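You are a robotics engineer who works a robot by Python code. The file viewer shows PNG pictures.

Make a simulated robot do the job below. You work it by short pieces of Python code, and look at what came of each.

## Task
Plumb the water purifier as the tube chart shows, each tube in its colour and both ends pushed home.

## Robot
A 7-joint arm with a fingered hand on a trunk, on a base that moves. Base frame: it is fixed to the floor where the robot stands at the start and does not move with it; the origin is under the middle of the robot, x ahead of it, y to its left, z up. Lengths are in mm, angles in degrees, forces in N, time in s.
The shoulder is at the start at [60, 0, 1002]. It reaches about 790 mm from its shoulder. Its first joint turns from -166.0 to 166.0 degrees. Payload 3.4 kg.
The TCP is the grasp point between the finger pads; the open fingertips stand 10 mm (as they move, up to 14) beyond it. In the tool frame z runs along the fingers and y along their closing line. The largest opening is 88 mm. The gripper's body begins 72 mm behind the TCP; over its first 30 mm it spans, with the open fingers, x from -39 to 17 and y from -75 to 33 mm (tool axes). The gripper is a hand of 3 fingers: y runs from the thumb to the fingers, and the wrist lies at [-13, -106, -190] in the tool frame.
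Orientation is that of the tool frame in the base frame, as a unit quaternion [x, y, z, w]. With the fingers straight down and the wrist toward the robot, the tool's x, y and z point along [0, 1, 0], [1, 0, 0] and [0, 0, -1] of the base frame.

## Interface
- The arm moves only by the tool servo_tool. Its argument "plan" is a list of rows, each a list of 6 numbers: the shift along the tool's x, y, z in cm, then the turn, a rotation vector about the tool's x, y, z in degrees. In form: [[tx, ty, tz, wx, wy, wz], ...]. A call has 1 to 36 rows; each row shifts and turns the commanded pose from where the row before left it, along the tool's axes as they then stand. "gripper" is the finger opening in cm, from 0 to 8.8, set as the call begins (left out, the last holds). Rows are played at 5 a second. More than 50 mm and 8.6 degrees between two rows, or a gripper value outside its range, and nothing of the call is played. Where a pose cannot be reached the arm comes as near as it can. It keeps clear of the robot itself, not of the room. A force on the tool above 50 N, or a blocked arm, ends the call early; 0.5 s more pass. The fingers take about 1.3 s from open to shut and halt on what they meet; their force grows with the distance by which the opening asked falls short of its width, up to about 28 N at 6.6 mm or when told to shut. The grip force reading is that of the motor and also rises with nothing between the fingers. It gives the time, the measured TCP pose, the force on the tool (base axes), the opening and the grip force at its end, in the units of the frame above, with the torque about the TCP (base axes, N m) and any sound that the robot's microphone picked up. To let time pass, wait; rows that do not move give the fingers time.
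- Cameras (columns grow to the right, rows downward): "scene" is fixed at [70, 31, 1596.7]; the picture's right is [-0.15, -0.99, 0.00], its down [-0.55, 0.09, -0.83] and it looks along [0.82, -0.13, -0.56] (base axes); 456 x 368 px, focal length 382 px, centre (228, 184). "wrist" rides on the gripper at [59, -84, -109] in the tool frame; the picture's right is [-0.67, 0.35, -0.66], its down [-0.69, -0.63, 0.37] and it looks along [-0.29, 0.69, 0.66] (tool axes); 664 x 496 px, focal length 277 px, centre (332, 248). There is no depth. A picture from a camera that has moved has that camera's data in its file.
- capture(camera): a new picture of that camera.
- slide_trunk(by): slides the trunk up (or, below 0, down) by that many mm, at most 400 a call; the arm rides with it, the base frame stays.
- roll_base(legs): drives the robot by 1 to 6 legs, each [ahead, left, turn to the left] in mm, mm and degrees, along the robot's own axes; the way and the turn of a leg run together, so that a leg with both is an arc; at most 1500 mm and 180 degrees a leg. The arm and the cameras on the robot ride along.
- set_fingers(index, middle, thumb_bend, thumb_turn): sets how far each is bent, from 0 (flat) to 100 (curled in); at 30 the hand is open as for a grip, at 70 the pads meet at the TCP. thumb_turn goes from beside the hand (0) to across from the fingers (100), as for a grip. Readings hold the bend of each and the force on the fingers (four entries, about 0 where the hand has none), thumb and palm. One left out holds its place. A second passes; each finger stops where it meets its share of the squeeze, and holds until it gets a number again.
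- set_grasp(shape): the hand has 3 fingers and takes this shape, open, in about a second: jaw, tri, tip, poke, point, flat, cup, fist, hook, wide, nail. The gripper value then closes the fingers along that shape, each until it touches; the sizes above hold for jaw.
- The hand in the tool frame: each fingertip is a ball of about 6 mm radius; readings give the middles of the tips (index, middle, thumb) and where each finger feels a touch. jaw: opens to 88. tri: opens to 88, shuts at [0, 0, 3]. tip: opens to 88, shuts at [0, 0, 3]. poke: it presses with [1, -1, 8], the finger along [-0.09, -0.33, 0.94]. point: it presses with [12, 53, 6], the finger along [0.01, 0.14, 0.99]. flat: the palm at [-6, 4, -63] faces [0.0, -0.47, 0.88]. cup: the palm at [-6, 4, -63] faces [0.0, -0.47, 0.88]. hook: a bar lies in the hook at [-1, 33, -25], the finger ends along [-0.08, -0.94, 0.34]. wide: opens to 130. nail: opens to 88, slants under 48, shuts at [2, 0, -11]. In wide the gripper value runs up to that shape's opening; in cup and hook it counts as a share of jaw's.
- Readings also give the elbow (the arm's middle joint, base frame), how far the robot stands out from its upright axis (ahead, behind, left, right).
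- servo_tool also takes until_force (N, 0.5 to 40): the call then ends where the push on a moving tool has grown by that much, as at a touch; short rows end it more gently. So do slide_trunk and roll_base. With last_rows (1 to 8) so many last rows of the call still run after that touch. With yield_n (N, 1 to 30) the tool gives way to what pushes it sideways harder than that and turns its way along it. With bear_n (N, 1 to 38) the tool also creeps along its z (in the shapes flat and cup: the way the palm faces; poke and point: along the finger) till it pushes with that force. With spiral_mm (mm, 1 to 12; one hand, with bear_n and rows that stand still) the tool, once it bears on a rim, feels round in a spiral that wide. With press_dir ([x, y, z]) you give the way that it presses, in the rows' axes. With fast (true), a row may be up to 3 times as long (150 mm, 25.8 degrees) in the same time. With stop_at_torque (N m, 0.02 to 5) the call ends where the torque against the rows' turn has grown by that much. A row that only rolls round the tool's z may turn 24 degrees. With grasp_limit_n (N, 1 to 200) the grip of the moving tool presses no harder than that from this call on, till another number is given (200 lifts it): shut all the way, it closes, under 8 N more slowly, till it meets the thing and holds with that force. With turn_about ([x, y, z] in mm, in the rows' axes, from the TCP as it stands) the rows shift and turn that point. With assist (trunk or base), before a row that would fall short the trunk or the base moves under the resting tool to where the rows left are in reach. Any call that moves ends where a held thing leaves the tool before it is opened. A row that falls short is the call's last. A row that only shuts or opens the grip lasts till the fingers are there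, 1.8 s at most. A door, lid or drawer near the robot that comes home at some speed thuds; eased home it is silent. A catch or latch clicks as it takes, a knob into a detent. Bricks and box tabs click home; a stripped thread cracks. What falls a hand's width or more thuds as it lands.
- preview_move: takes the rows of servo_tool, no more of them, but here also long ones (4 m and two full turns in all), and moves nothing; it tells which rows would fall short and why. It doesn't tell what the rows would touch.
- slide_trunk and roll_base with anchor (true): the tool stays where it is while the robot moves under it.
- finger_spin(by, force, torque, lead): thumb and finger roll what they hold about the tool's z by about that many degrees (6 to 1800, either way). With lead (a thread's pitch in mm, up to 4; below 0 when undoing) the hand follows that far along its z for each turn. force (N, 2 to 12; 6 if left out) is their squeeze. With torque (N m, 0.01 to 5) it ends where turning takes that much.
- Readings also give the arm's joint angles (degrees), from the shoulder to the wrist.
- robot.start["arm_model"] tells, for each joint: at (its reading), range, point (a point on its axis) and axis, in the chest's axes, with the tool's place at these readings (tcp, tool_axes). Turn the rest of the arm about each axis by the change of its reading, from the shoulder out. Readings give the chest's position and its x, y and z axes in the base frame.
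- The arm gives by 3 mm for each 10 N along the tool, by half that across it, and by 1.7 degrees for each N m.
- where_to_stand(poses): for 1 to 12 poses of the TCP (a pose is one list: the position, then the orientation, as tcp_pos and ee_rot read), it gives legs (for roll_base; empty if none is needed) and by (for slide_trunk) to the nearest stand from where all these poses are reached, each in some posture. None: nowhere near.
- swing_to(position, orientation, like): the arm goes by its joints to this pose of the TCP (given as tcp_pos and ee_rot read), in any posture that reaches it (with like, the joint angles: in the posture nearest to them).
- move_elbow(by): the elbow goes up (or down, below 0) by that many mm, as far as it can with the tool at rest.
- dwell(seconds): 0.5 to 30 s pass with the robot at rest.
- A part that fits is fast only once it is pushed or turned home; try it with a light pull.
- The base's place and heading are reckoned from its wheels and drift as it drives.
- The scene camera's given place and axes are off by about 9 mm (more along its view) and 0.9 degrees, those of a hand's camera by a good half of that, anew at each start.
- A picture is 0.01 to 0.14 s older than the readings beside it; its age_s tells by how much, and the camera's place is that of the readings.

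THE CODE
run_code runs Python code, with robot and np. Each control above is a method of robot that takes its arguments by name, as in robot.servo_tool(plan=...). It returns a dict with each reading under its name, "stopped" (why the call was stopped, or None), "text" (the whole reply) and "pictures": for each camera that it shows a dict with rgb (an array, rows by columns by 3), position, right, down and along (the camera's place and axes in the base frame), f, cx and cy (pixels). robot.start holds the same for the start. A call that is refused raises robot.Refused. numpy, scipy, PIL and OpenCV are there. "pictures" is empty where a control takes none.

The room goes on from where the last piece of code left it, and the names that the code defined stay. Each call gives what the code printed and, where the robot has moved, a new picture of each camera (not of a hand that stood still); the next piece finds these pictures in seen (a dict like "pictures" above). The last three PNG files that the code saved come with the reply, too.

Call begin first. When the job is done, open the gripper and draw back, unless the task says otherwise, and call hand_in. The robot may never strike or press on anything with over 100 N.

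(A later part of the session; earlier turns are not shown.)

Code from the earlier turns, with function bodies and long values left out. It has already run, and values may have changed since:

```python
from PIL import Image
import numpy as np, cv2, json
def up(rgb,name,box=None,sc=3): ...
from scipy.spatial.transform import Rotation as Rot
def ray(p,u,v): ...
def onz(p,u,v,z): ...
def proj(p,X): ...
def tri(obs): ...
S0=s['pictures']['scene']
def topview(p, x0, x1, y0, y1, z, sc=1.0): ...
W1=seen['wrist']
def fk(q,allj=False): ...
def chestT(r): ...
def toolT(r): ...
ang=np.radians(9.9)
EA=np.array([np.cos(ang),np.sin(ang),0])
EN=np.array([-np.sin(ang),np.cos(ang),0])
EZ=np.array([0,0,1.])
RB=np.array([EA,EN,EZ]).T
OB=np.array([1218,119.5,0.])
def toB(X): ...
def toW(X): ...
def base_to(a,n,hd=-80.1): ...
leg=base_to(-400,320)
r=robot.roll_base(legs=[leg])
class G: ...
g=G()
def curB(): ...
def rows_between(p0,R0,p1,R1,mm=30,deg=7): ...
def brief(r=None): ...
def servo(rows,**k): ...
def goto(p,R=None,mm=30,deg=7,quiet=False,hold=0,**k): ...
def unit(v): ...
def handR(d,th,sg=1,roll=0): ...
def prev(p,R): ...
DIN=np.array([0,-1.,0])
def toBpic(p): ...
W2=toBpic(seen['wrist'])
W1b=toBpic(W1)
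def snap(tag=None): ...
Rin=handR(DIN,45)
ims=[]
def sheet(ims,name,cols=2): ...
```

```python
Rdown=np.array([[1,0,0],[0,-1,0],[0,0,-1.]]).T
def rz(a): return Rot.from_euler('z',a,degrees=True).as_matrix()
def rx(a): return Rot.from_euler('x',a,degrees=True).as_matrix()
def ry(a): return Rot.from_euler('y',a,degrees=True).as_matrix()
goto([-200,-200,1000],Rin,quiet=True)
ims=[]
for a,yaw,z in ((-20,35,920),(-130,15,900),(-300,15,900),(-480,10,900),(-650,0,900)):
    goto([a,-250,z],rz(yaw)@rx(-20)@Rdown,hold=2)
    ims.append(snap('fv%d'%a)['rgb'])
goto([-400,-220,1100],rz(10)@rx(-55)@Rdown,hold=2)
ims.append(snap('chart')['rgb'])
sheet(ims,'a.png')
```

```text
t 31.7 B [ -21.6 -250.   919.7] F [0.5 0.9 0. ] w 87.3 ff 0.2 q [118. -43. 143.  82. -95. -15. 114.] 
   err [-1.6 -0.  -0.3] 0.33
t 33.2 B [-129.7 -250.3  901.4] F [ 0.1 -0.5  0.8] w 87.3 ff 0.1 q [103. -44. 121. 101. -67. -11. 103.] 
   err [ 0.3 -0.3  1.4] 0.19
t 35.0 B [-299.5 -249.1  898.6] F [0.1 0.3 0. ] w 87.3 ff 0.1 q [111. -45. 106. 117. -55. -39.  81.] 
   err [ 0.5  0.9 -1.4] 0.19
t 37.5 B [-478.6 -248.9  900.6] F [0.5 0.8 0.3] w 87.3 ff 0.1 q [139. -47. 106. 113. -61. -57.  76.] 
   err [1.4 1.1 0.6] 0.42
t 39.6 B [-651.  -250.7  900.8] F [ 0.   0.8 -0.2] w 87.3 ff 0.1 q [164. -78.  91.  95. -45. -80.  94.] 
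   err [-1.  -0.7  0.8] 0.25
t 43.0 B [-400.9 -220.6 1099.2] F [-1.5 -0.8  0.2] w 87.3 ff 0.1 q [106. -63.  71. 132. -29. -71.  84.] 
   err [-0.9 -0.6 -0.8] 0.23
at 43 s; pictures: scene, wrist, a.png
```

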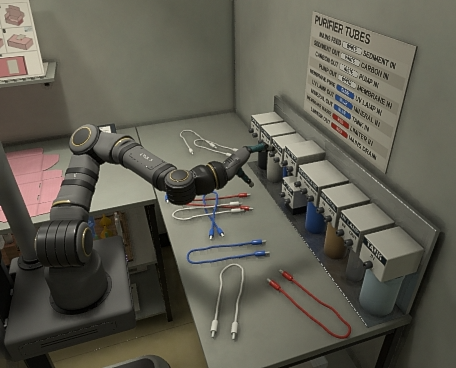

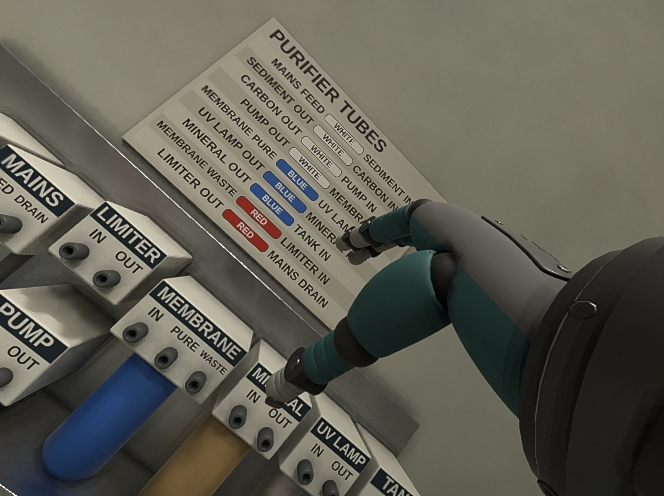

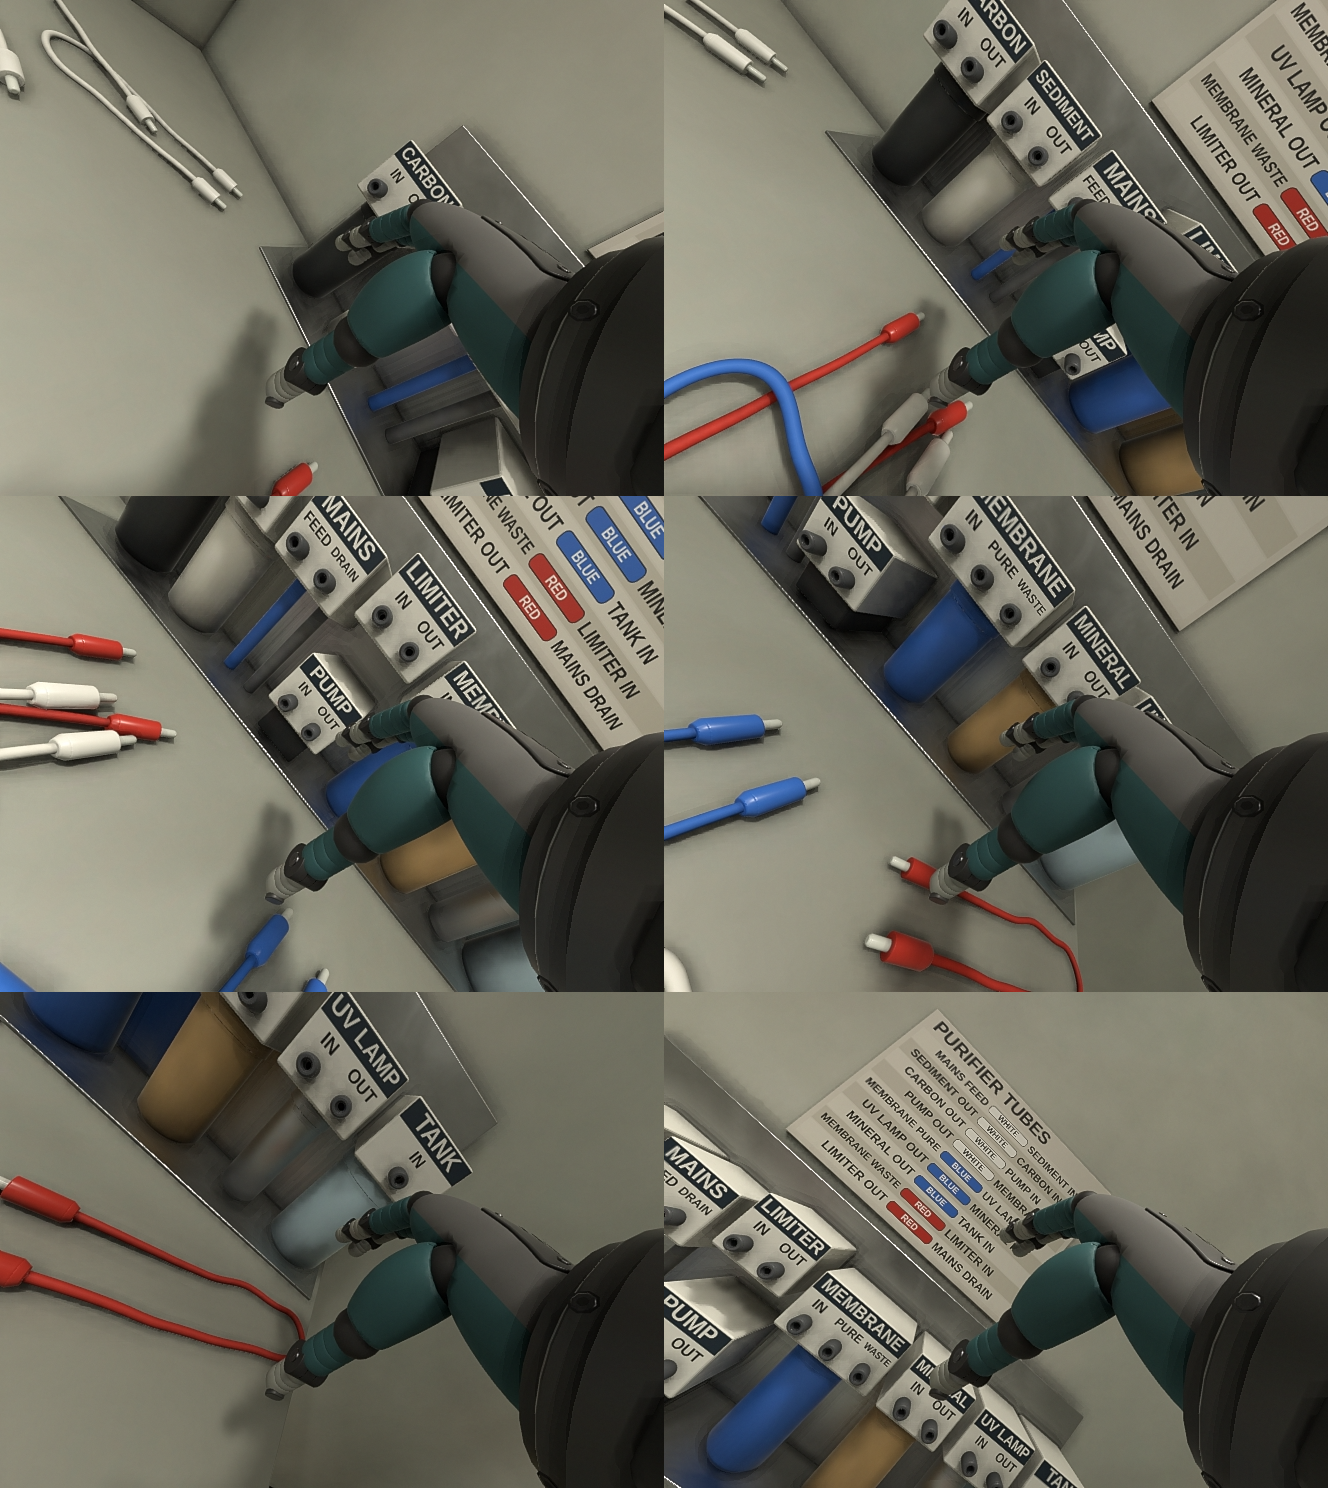

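```python
picks={0:dict(Ti=(99,318)),1:dict(No=(45,360),Ui=(130,290),Uo=(167,258),Ti=(224,209)),
2:dict(Mp=(66,338),Mw=(119,297),Ni=(178,246),No=(207,221),Ui=(242,190)),
3:dict(Li=(54,308),Lo=(115,267),Mi=(181,246),Mp=(211,221),Pi=(148,395),Po=(180,353)),
4:dict(So=(53,345),Fe=(131,280),Dr=(167,249),Li=(206,198),Lo=(231,176)),
5:dict(Co=(44,359),Si=(126,290),So=(165,256),Fe=(212,217),Dr=(235,199)),
6:dict(Ci=(376,188)),7:dict(Ci=(277,33),Co=(305,70),Si=(346,122),So=(373,157),Po=(408,368)),
8:dict(Fe=(293,47),Dr=(321,85),Li=(381,120),Lo=(409,157),Pi=(284,207),Po=(311,244)),
9:dict(Pi=(140,43),Po=(172,82),Mi=(283,39),Mp=(315,80),Mw=(346,118),Ni=(387,171)),
10:dict(Ui=(305,72),Uo=(340,115),Ti=(398,187)),
11:dict(Li=(67,251),Lo=(102,280),Mi=(130,334),Mp=(163,360),Mw=(195,385),Ni=(238,421),No=(266,443),Ui=(307,476))}
names='Ci Co Si So Fe Dr Li Lo Pi Po Mi Mp Mw Ni No Ui Uo Ti'.split()
PORT={}
for n in names:
    X,e=tri([(g.views[i],*picks[i][n]) for i in picks if n in picks[i]]);PORT[n]=X;print(n,X,e)
def rect(p,c,e1,e2,w,h,sc):
    W=int(w*sc);H=int(h*sc)
    xs=(np.arange(W)-(W-1)/2)/sc;ys=(np.arange(H)-(H-1)/2)/sc
    X,Y=np.meshgrid(xs,ys)
    D=np.array(c,float)+X[...,None]*np.array(e1)+Y[...,None]*np.array(e2)-p['position']
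    zz=D@p['along'];u=p['cx']+p['f']*(D@p['right'])/zz+OFF;v=p['cy']+p['f']*(D@p['down'])/zz+OFF
    u[zz<=0]=-10
    return cv2.remap(np.asarray(p['rgb']).astype(np.uint8),u.astype(np.float32),v.astype(np.float32),cv2.INTER_CUBIC)
OFF=0.0
ims=[]
for i in picks:
    for n in picks[i]:
        im=rect(g.views[i],PORT[n],[-1,0,0],[0,0,-1],32,32,4)
        im=np.clip(im.astype(float)*1.7,0,255).astype(np.uint8)
        cv2.putText(im,f'{i}{n}',(0,12),0,0.45,(255,0,0),1);cv2.drawMarker(im,(64,64),(0,255,0),0,6,1)
        ims.append(im)
sheet(ims,'a.png',10)
```

```text
Ci [  65.5 -389.1  952.3] [0.1, 0.1]
Co [  18.  -371.6  952.7] [1.2, 1.2]
Si [ -37.3 -370.3  953.3] [1.2, 1.2]
So [ -75.5 -371.5  953.4] [1.5, 1.7, 0.7]
Fe [-132.4 -370.5  953.6] [1.0, 1.3, 0.5]
Dr [-169.7 -371.8  952.3] [1.8, 2.4, 1.0]
Li [-225.6 -371.8  975.4] [2.7, 4.5, 1.8, 5.6]
Lo [-264.3 -370.9  975.8] [2.2, 1.8, 2.4, 5.4]
Pi [-226.  -370.5  856.4] [1.7, 1.4, 2.4]
Po [-266.5 -374.7  853.1] [1.6, 2.7, 3.0, 2.5]
Mi [-317.  -373.   955.3] [4.7, 2.0, 4.7]
Mp [-357.2 -371.7  955.5] [3.3, 5.1, 1.2, 5.8]
Mw [-395.2 -370.   957.9] [3.3, 2.2, 4.6]
Ni [-450.3 -368.6  958.3] [2.4, 1.8, 3.9]
No [-488.1 -368.2  958.6] [3.6, 2.2, 4.7]
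Ui [-547.2 -371.3  956. ] [3.6, 1.1, 1.5, 5.9]
Uo [-585.6 -369.6  954.2] [1.3, 1.3]
Ti [-660.8 -368.6  954.3] [1.3, 0.7, 0.9]
at 43 s; pictures: a.png
```

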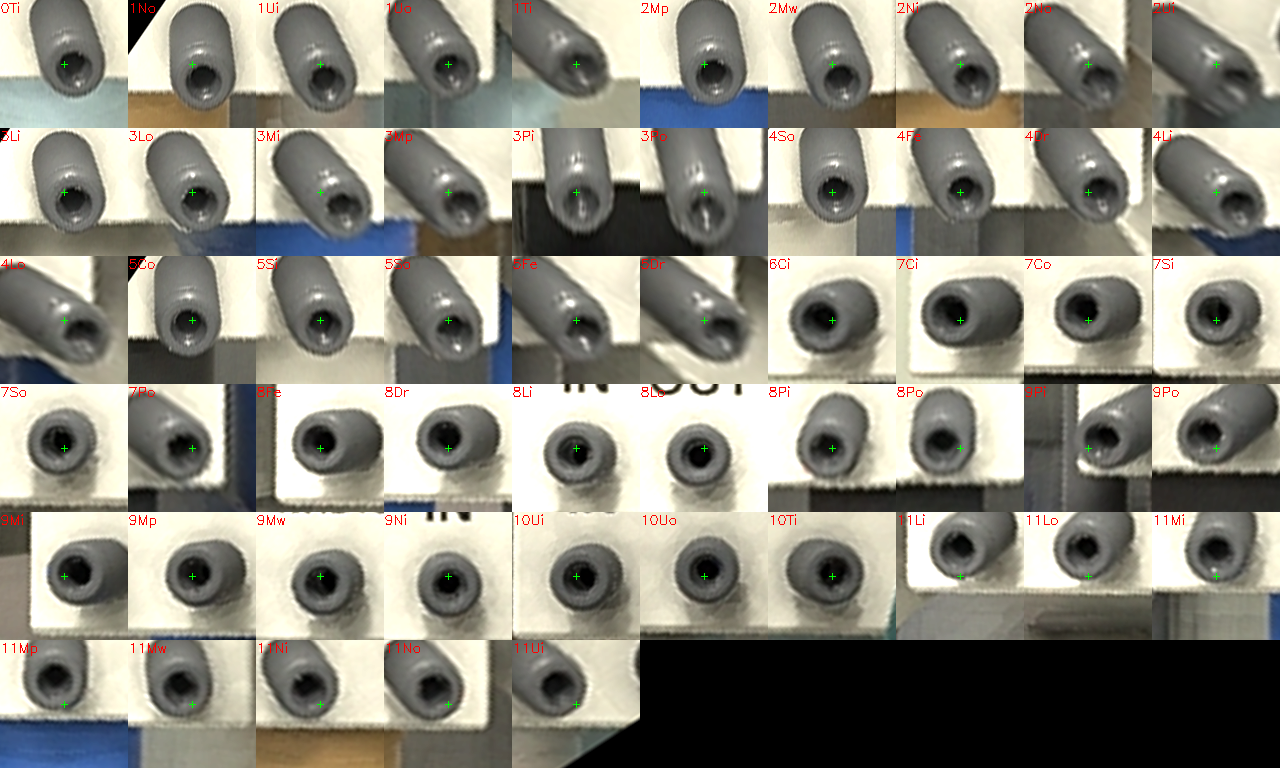

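```python
from scipy.optimize import least_squares
def gray(im): return cv2.cvtColor(im,cv2.COLOR_RGB2GRAY).astype(np.float32)
# hand mask (open jaw) by hand-drawn polygon
HM=np.zeros((496,664),np.uint8)
cv2.fillPoly(HM,[np.array([(325,235),(400,190),(470,195),(580,255),(664,225),(664,496),(525,496),(500,400),(445,340),(380,372),(300,410),(262,415),(255,385),(290,340),(335,310),(365,275),(340,270)])],255)
NF=-385.
ims=[]
for i in range(12):
    im=rect(g.views[i],[-300,NF,975],[-1,0,0],[0,0,-1],860,110,1.5);ims.append(im)
sheet(ims[:12:2]+[ims[11]],'a.png',1)
```

```text
at 43 s; pictures: a.png
```

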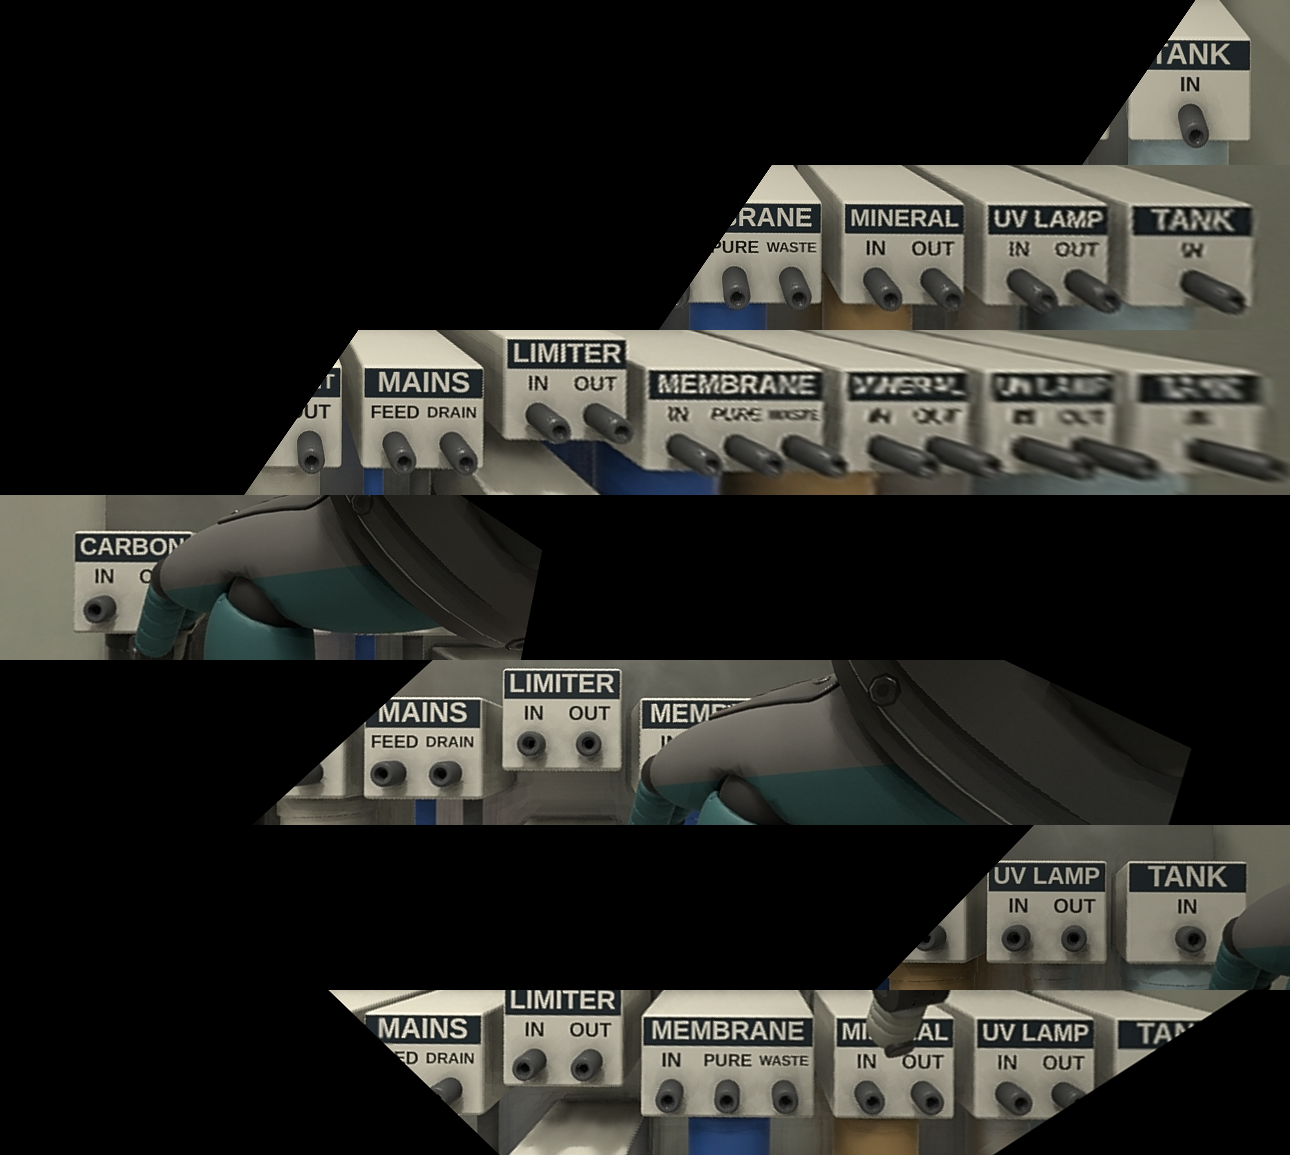

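```python
def vis(p,c,w,h,mask=HM):
    for dx in(-w/2,0,w/2):
        for dz in(-h/2,h/2):
            X=np.array(c)+[dx,0,dz]
            if (X-p['position'])@p['along']<20: return 0
            u,v=proj(p,X)
            if not(2<u<661 and 2<v<493) or mask[int(v),int(u)]: return 0
    J=np.array([proj(p,np.array(c)+[1,0,0])-proj(p,c),proj(p,np.array(c)+[0,0,1])-proj(p,c)])
    return np.linalg.svd(J)[1][-1]
def ncc(im,tp):
    m=cv2.matchTemplate(im,tp,cv2.TM_CCOEFF_NORMED);_,mx,_,(x,y)=cv2.minMaxLoc(m)
    if not(0<x<m.shape[1]-1 and 0<y<m.shape[0]-1): return 0,0,0
    dx=0.5*(m[y,x-1]-m[y,x+1])/(m[y,x-1]-2*mx+m[y,x+1]);dy=0.5*(m[y-1,x]-m[y+1,x])/(m[y-1,x]-2*mx+m[y+1,x])
    return mx,x+dx-(m.shape[1]-1)/2,y+dy-(m.shape[0]-1)/2
FEAT={}
for n in names:
    X=PORT[n].copy()
    if n=='Ci':X=np.array([56,-371,953.])
    for k,(dz,w,h) in dict(l=(21,30,14),t=(41,34,20)).items():
        c=np.array([X[0],NF,X[2]+dz])
        res=[vis(p,c,w,h) for p in g.views[:12]];b=int(np.argmax(res))
        FEAT[n+k]=dict(c=c,w=w,h=h,ref=b,tp=cv2.GaussianBlur(gray(rect(g.views[b],c,[-1,0,0],[0,0,-1],w,h,3)),(0,0),1.5))
def match(p,f,c=None,rng=9,minres=0.35,mask=HM):
    F=FEAT[f];c=F['c'] if c is None else c
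    if vis(p,c,F['w'],F['h'],mask)<minres: return None
    im=cv2.GaussianBlur(gray(rect(p,c,[-1,0,0],[0,0,-1],F['w']+2*rng,F['h']+2*rng,3)),(0,0),1.0)
    mx,dx,dy=ncc(im,F['tp'])
    if mx<0.8: return None
    return proj(p,c+np.array([-dx/3,0,-dy/3]))
obs=[]
for f in FEAT:
    for i,p in enumerate(g.views[:12]):
        m=match(p,f)
        if m is not None: obs.append((i,f,m))
print(len(obs),[sum(o[0]==i for o in obs) for i in range(12)])
def BA(obs,views,free_int=False):
    fs=sorted({o[1] for o in obs if sum(q[1]==o[1] for q in obs)>1});obs=[o for o in obs if o[1] in fs]
    vs=sorted({o[0] for o in obs});fi=np.array([fs.index(o[1]) for o in obs]);vi=np.array([vs.index(o[0]) for o in obs]);uv=np.array([o[2] for o in obs])
    P=np.array([views[i]['position'] for i in vs]);R=np.array([np.array([views[i]['right'],views[i]['down'],views[i]['along']]).T for i in vs])
    X0=np.array([FEAT[f]['c'] for f in fs]);nv=len(vs)
    def res(x):
        he=x[:6];it=x[6:10];dv=x[10:10+6*nv].reshape(-1,6);X=X0+x[10+6*nv:].reshape(-1,3)
        Rc=Rot.from_rotvec(np.radians(dv[:,3:])).as_matrix()@R@Rot.from_rotvec(np.radians(he[3:])).as_matrix();Pc=P+R@he[:3]+dv[:,:3]
        D=np.einsum('nij,ni->nj',Rc[vi],X[fi]-Pc[vi]);xy=D[:,:2]/D[:,2:];r2=(xy**2).sum(1,keepdims=True)
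        e=(277.2+it[0])*xy*(1+it[1]*r2)+[331.5+it[2],247.5+it[3]]-uv
        pri=[5,0.1,3,3] if free_int else [1e-3,1e-5,1e-3,1e-3]
        return np.concatenate([e.ravel()/0.3,(dv[:,:3]/0.7).ravel(),(dv[:,3:]/0.08).ravel(),he[:3]/6,he[3:]/0.7,it/pri])
    sol=least_squares(res,np.zeros(10+6*nv+3*len(fs)),loss='soft_l1',x_scale='jac');x=sol.x
    cov=np.linalg.inv(sol.jac.T@sol.jac)
    with np.printoptions(precision=3):
        print('rms',np.sqrt(np.mean(res(x)[:2*len(obs)]**2))*0.3,'cost',sol.cost,'he',x[:6],'int',x[6:10]);print('sd',np.sqrt(np.diag(cov))[:10])
    return x[:10],dict(zip(vs,x[10:10+6*nv].reshape(-1,6))),dict(zip(fs,X0+x[10+6*nv:].reshape(-1,3)))
he,dv,FX=BA(obs,g.views,True)
he,dv,FX=BA(obs,g.views,False)
with np.printoptions(precision=2):
    for k in dv: print(k,dv[k])
for n in names: print(n,FX.get(n+'l'),FX.get(n+'t'))
```

```text
106 [1, 6, 11, 15, 16, 15, 1, 6, 9, 8, 5, 13]
rms 0.04281383763499886 cost 7.544330635531675 he [ 0.306 -1.442 -9.165  0.253  0.121 -0.358] int [ 0.528 -0.001  0.698 -0.196]
sd [1.301 0.957 2.289 0.142 0.204 0.092 1.182 0.002 1.023 0.916]
rms 0.04482206049784513 cost 7.84841599513104 he [-0.155 -1.278 -8.455  0.212  0.028 -0.363] int [ 0. -0.  0. -0.]
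sd [1.053 0.906 1.565 0.087 0.142 0.084 0.001 0.    0.001 0.001]
0 [-0.03 -0.2   0.32 -0.02  0.    0.  ]
1 [-0.48  0.35  0.41 -0.01  0.01 -0.05]
2 [ 0.21  0.17 -0.38  0.02  0.    0.02]
3 [-0.29  0.55 -0.21  0.03 -0.03 -0.03]
4 [ 0.41 -0.14 -0.62  0.03  0.    0.03]
5 [ 0.02 -0.33  0.88 -0.05  0.02  0.02]
7 [ 0.06  0.03 -0.05  0.   -0.    0.  ]
8 [-0.29  0.03  0.68 -0.04  0.02 -0.02]
9 [ 0.03  0.12 -0.29  0.02 -0.01  0.01]
10 [ 0.29 -0.11  0.05 -0.    0.    0.02]
11 [ 0.03 -0.43 -0.5   0.02 -0.01 -0.  ]
Ci None None
Co None None
Si [ -32.5 -384.6  980.5] [ -32.4 -384.7 1000.5]
So [ -70.9 -384.5  980.8] [ -70.9 -384.9 1000.7]
Fe [-126.9 -383.3  979.5] [-126.8 -383.4  999.5]
Dr [-165.4 -383.2  978.2] [-164.  -383.3  998.6]
Li [-222.6 -383.  1002.1] [-222.5 -383.1 1022.7]
Lo [-259.5 -382.9 1002.1] [-259.4 -383.1 1022.1]
Pi [-218.3 -383.   878. ] [-223.8 -383.   901.1]
Po [-260.  -383.   874.8] [-264.4 -383.2  889. ]
Mi [-312.4 -382.8  981.7] [-312.4 -383.  1001.7]
Mp [-352.4 -382.8  980.1] [-352.3 -382.9 1000.7]
Mw [-389.7 -382.7  984.3] [-389.7 -382.9 1004.3]
Ni [-447.6 -382.6  983.5] [-444.6 -382.6 1005.2]
No [-482.3 -382.4  985.8] None
Ui [-541.9 -382.5  981.1] [-542.6 -382.5 1003.4]
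Uo [-581.  -382.6  979.4] [-580.8 -382.6  999.7]
Ti [-655.5 -382.5  981.8] [-657.4 -382.6 1000.3]
at 43 s; pictures: none, as the robot has not moved
```

```python
HE=he[:6].copy()
def fix(p,d=None):
    q=dict(p);R=np.array([p['right'],p['down'],p['along']]).T
    R=Rot.from_matrix(R).as_matrix()
    Rc=R@Rot.from_rotvec(np.radians(HE[3:])).as_matrix();P=p['position']+R@HE[:3]
    if d is not None: Rc=Rot.from_rotvec(np.radians(d[3:])).as_matrix()@Rc;P=P+d[:3]
    q.update(position=P,right=Rc[:,0],down=Rc[:,1],along=Rc[:,2],cx=331.5,cy=247.5);return q
V=[fix(g.views[i],dv.get(i)) for i in range(12)]
for n in names:
    X,e=tri([(V[i],*picks[i][n]) for i in picks if n in picks[i]]);PORT[n]=X;print(n,X,e)
ims=[]
for i in picks:
    for n in picks[i]:
        c=PORT[n].copy();c[1]=-368.5
        im=rect(V[i],c,[-1,0,0],[0,0,-1],32,32,4)
        im=np.clip(im.astype(float)*1.7,0,255).astype(np.uint8)
        cv2.putText(im,f'{i}{n}',(0,12),0,0.45,(255,0,0),1);cv2.drawMarker(im,(64,64),(0,255,0),0,6,1);cv2.circle(im,(64,64),32,(0,255,0),1)
        ims.append(im)
sheet(ims,'a.png',10)
ims=[rect(V[i],[a,-383,975],[-1,0,0],[0,0,-1],200,110,3) for i,a in((7,-10),(5,-60),(8,-200),(11,-320),(9,-390),(10,-610))]
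sheet(ims,'b.png',2)
```

```text
Ci [  61.2 -371.3  957.6] [1.0, 1.0]
Co [  23.6 -372.4  956.3] [0.3, 0.3]
Si [ -33.2 -371.9  957. ] [0.7, 0.7]
So [ -71.6 -372.3  957. ] [0.4, 0.7, 0.8]
Fe [-127.5 -369.3  958.7] [0.6, 0.7, 0.7]
Dr [-165.3 -371.2  957.4] [1.5, 1.4, 0.4]
Li [-222.1 -371.3  977.6] [2.5, 2.7, 1.4, 1.2]
Lo [-261.6 -370.6  978.1] [0.7, 1.0, 0.9, 0.8]
Pi [-222.4 -367.   859.1] [0.5, 0.5, 0.1]
Po [-264.1 -369.5  857.3] [1.6, 1.3, 4.3, 2.1]
Mi [-313.8 -370.   956.9] [1.8, 1.1, 1.1]
Mp [-353.9 -370.3  957.4] [1.8, 2.8, 1.1, 0.5]
Mw [-392.4 -368.5  959.2] [2.0, 0.9, 1.2]
Ni [-448.7 -367.9  959.7] [1.2, 0.6, 1.2]
No [-487.3 -370.2  958.4] [0.3, 0.8, 1.0]
Ui [-544.1 -368.4  959.5] [1.2, 1.7, 1.6, 1.1]
Uo [-581.8 -368.9  958.4] [0.4, 0.4]
Ti [-657.4 -367.7  959.1] [0.3, 0.4, 0.1]
at 43 s; pictures: a.png, b.png
```

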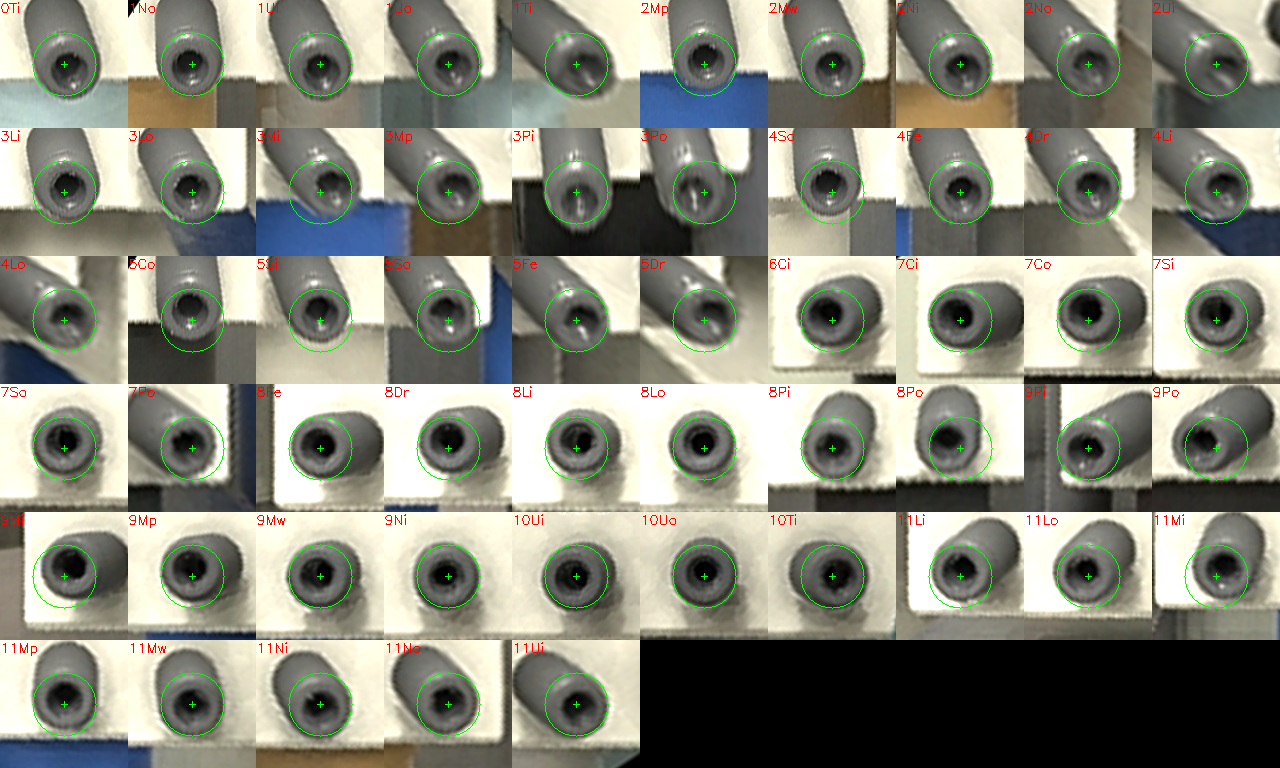

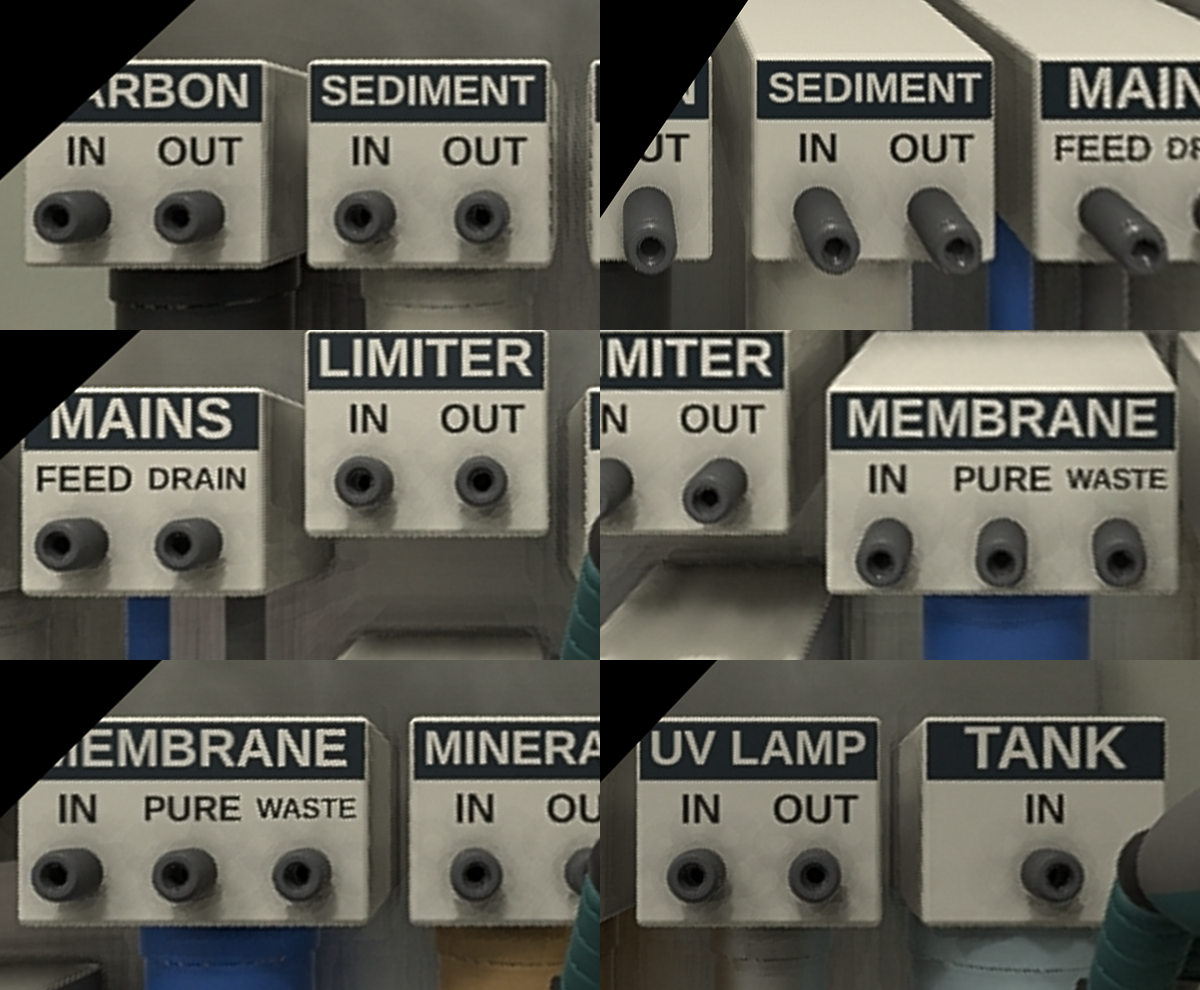

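```python
def holepx(p,c):
    c=np.array(c,float)
    for it in range(3):
        im=gray(rect(p,c,[-1,0,0],[0,0,-1],12,12,6));n=im.shape[0];Y,X=np.mgrid[:n,:n];X=(X-(n-1)/2)/6;Y=(Y-(n-1)/2)/6
        rr=np.hypot(X,Y);ring=np.median(im[(rr>4.5)&(rr<5.8)]);w=np.clip(ring*0.75-im,0,ring*0.45)*(rr<5)
        c=c+[-(w*X).sum()/w.sum(),0,-(w*Y).sum()/w.sum()]
    return proj(p,c),c
for n in names:
    ob=[];cs=[]
    for i in picks:
        if n in picks[i]:
            c=PORT[n].copy();c[1]=-370.3
            cosang=unit(V[i]['position']-c)[1]
            if cosang<0.68: continue
            uv,cc=holepx(V[i],c);ob.append((V[i],*uv));cs.append((i,round(cosang,2),cc[[0,2]]))
    print(n,tri(ob) if len(ob)>1 else '',cs)
```

```text
Ci (array([  63.8, -371.7,  959. ]), [0.0, 0.0]) [(6, np.float64(0.92), array([ 63.3, 959.3])), (7, np.float64(0.84), array([ 63. , 959.1]))]
Co (array([  24.1, -369.2,  959.1]), [0.2, 0.2]) [(5, np.float64(0.76), array([ 23.9, 958.3])), (7, np.float64(0.9), array([ 24.8, 958.9]))]
Si (array([ -33.3, -369.1,  959.1]), [0.3, 0.3]) [(5, np.float64(0.73), array([-34. , 958.3])), (7, np.float64(0.96), array([-32.8, 958.9]))]
So (array([ -71.2, -368.9,  959.2]), [0.5, 0.5, 0.2]) [(4, np.float64(0.77), array([-70.9, 958. ])), (5, np.float64(0.7), array([-72.4, 958.3])), (7, np.float64(0.99), array([-71.2, 958.9]))]
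Fe (array([-127.8, -367.8,  960. ]), [0.2, 0.2]) [(4, np.float64(0.74), array([-128.9,  958.1])), (8, np.float64(0.87), array([-126.3,  959.6]))]
Dr (array([-165.9, -367.6,  960. ]), [0.2, 0.2]) [(4, np.float64(0.7), array([-167.7,  958. ])), (8, np.float64(0.92), array([-164.6,  959.6]))]
Li (array([-222.7, -367.4,  979.9]), [0.1, 0.1, 0.1]) [(3, np.float64(0.8), array([-223.4,  977.9])), (8, np.float64(0.98), array([-222.2,  979.8])), (11, np.float64(0.86), array([-221.2,  978.8]))]
Lo (array([-260.8, -367.4,  980. ]), [0.2, 0.1, 0.2]) [(3, np.float64(0.77), array([-262. ,  978.1])), (8, np.float64(1.0), array([-260.8,  980. ])), (11, np.float64(0.89), array([-259.7,  978.7]))]
Pi (array([-222.8, -367.5,  859.8]), [0.1, 0.1]) [(8, np.float64(0.9), array([-222.3,  858.6])), (9, np.float64(0.71), array([-220.3,  858.4]))]
Po (array([-261.3, -366.4,  860.1]), [0.6, 0.5, 0.3]) [(7, np.float64(0.78), array([-264.2,  857.7])), (8, np.float64(0.91), array([-260.7,  858.6])), (9, np.float64(0.76), array([-258.9,  858.4]))]
Mi (array([-315.9, -367.3,  960.1]), [0.3, 0.2, 0.2]) [(3, np.float64(0.68), array([-318.2,  957.9])), (9, np.float64(0.89), array([-314.4,  959.6])), (11, np.float64(0.9), array([-315.3,  958.6]))]
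Mp (array([-353.9, -367.6,  959.8]), [0.1, 0.0, 0.1]) [(2, np.float64(0.76), array([-354.3,  957.6])), (9, np.float64(0.94), array([-353. ,  959.6])), (11, np.float64(0.91), array([-353.8,  958.6]))]
Mw (array([-392.1, -367.6,  959.9]), [0.2, 0.1, 0.1]) [(2, np.float64(0.74), array([-393.1,  957.8])), (9, np.float64(0.98), array([-391.4,  959.6])), (11, np.float64(0.91), array([-392.3,  958.5]))]
Ni (array([-448.3, -366.9,  960.3]), [0.2, 0.2, 0.2]) [(2, np.float64(0.69), array([-450.5,  957.7])), (9, np.float64(1.0), array([-448.2,  960. ])), (11, np.float64(0.89), array([-449.3,  958.6]))]
No (array([-486.3, -366.7,  960.1]), [0.1, 0.1]) [(1, np.float64(0.77), array([-486.5,  957.2])), (11, np.float64(0.86), array([-487.9,  958.4]))]
Ui (array([-543.6, -367.2,  959.8]), [0.1, 0.2, 0.1]) [(1, np.float64(0.74), array([-544.8,  957.3])), (10, np.float64(0.98), array([-542.8,  959.3])), (11, np.float64(0.81), array([-545.6,  958.5]))]
Uo (array([-581.6, -367.3,  959.9]), [0.1, 0.1]) [(1, np.float64(0.7), array([-583.5,  957.4])), (10, np.float64(1.0), array([-581.5,  959.6]))]
Ti (array([-658.2, -367.4,  959.5]), [0.3, 0.3]) [(0, np.float64(0.75), array([-658.7,  957.1])), (10, np.float64(0.96), array([-659.3,  959.3]))]
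at 43 s; pictures: none, as the robot has not moved
```

```python
PA=dict(Ci=62.0,Co=23.9,Si=-33.2,So=-71.3,Fe=-127.8,Dr=-165.9,Li=-222.7,Lo=-260.8,Pi=-222.8,Po=-260.9,Mi=-315.9,Mp=-353.9,Mw=-392.0,Ni=-448.3,No=-486.3,Ui=-543.6,Uo=-581.6,Ti=-658.2)
for n in names: PORT[n]=np.array([PA[n],-369 if n[0] in 'CS' else -367.4,{'L':980.,'P':860.}.get(n[0],959.4 if n[0] in 'CS' else 959.9)])
def snap(tag=None):
    c=robot.capture(camera='wrist');p=toBpic(c['pictures']['wrist']);p['tool']=curB();p['tag']=tag;p['q']=g.r['joint angles'];p['base']=g.r['robot x, y, heading']
    p=fix(p);g.views.append(p);return p
def top(p,a0,a1,n0,n1,z,sc,grid=50,mask=None):
    # as seen from the robot: right = -a, down = +n
    im=rect(p,[(a0+a1)/2,(n0+n1)/2,z],[-1,0,0],[0,1,0],a1-a0,n1-n0,sc)
    return gridon(im,a0,a1,n0,n1,sc,grid)
def gridon(im,a0,a1,n0,n1,sc,grid=50):
    im=np.ascontiguousarray(im)
    if grid:
        for a in range(int(np.ceil(a0/grid))*grid,int(a1)+1,grid):
            x=int((a1-a)*sc);cv2.putText(im,str(a),(x-14,11),0,0.38,(255,255,0),1)
            for n in range(int(np.ceil(n0/grid))*grid,int(n1)+1,grid):
                y=int((n-n0)*sc);cv2.drawMarker(im,(x,y),(255,255,0),0,5,1)
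        for n in range(int(np.ceil(n0/grid))*grid,int(n1)+1,grid):
            cv2.putText(im,str(n),(0,int((n-n0)*sc)+4),0,0.38,(255,255,0),1)
    return im
goto([-400,-200,1000],rx(15)@Rdown,quiet=True)
TV=[]
for a,n in((-640,-220),(-450,-220),(-260,-220),(-60,-220)):
    goto([a,n,960],rx(15)@Rdown,hold=2);TV.append(snap('top'))
sheet([p['rgb'] for p in TV],'a.png')
```

```text
t 48.4 B [-596.1 -216.4  966.7] F [-1.1  0.6 -0.1] w 87.3 ff 0.0 q [164. -65.  88.  71. -95. -88. 123.] 
   err [43.9  3.6  6.7] 0.12
t 49.8 B [-449.6 -220.2  962.1] F [-0.1 -0.6 -0.4] w 87.3 ff 0.1 q [136. -67.  81.  86. -97. -84. 134.] 
   err [ 0.4 -0.2  2.1] 0.29
t 52.7 B [-261.2 -219.8  957.9] F [-0.2 -0.2  1. ] w 87.3 ff 0.2 q [ 115.  -70.   80.   82. -101.  -81.  159.] 
   err [-1.2  0.2 -2.1] 0.2
t 53.9 B [-178.8 -220.4  960.7] F [ 0.3 -0.2 -0.4] w 87.3 ff 0.0 q [115. -78.  72.  70. -92. -89. 173.] 
   err [-118.8   -0.4    0.7] 0.35
at 54 s; pictures: scene, wrist, a.png
```

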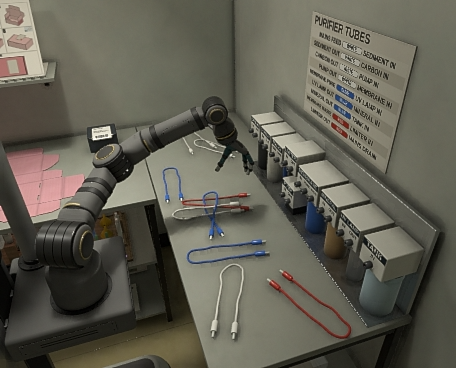

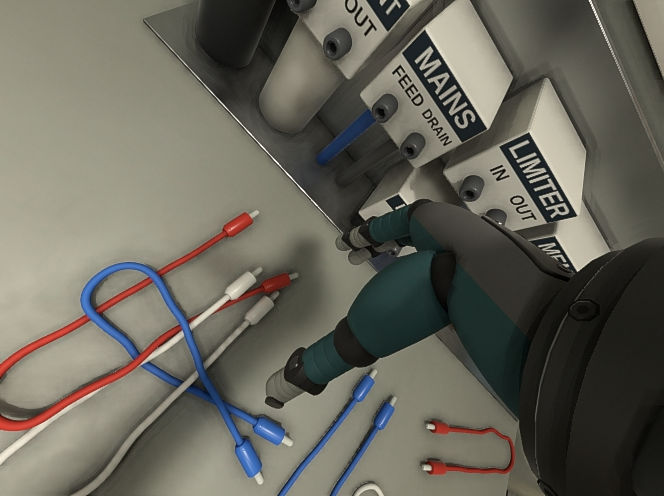

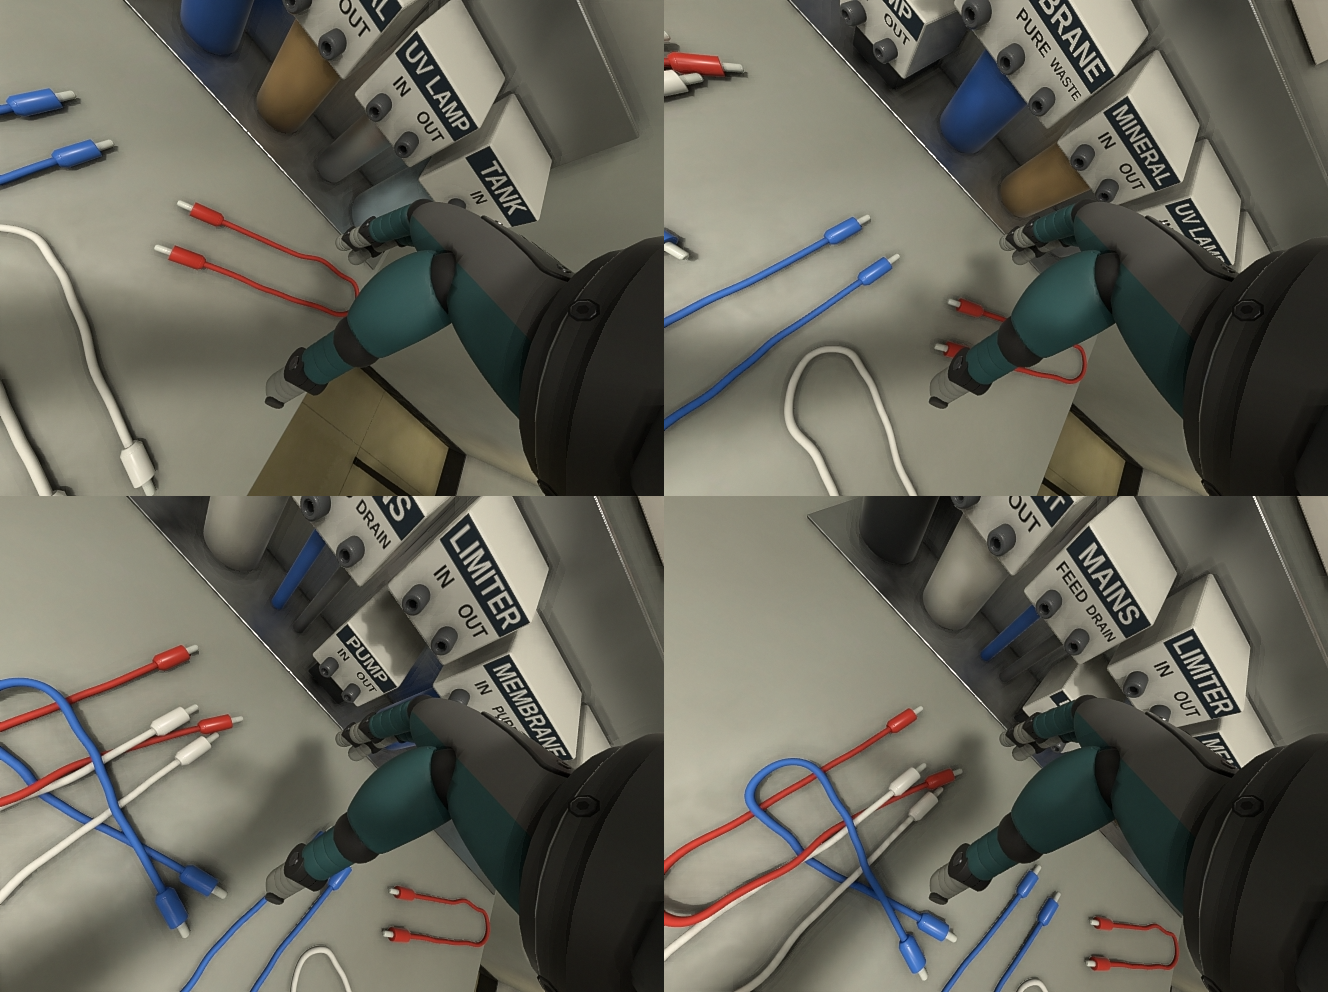

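```python
print(tri([(TV[0],73,96),(TV[1],869-664,218),(V[9],781-664,724-496)]))
print(tri([(TV[0],116,144),(TV[1],898-664,256),(V[9],820-664,782-496)]))
print(tri([(TV[0],178,204),(TV[1],949-664,301),(V[9],892-664,860-496)]))
print(tri([(TV[2],198,649-496),(TV[3],258,213),(V[8],136,653-496)]))
print(tri([(TV[2],186,937-496),(TV[3],261,484)]))
ims=[top(p,-480,-380,-290,-190,797,6,10) for p in (TV[0],TV[1],V[9],V[2])]
sheet(ims,'a.png',2)
def mosaic(ps,a0,a1,n0,n1,z,sc,grid=50):
    best=None
    for p in ps:
        im=top(p,a0,a1,n0,n1,z,sc,0)
        q=dict(p);m=np.full((496,664,3),255,np.uint8);m[HM>0]=0;m[:2]=0;m[-2:]=0;m[:,:2]=0;m[:,-2:]=0;q['rgb']=m
        ok=top(q,a0,a1,n0,n1,z,sc,0)[...,0]>250
        H,W=ok.shape;A=a1-np.arange(W)/sc;N=n0+np.arange(H)/sc
        d=np.hypot(A[None]-p['position'][0],N[:,None]-p['position'][1]);d[~ok]=1e9
        if best is None: best=d;out=im*ok[...,None].astype(np.uint8)
        else: k=d<best;out[k]=im[k];best=np.minimum(best,d)
    return gridon(out,a0,a1,n0,n1,sc,grid)
Image.fromarray(mosaic(TV+[V[6]],-750,450,-450,20,795,1.1)).save('b.png')
```

```text
(array([-361.5, -258.1,  810.1]), [1.3, 1.3, 1.4])
(array([-407.5, -252. ,  806.2]), [1.3, 2.4, 1.7])
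(array([-479.7, -250.1,  808.1]), [1.4, 0.8, 1.2])
(array([-120.9, -302.3,  809.4]), [1.4, 1.9, 1.7])
(array([-296.5, -104.8,  802.5]), [0.3, 0.3])
at 54 s; pictures: a.png, b.png
```

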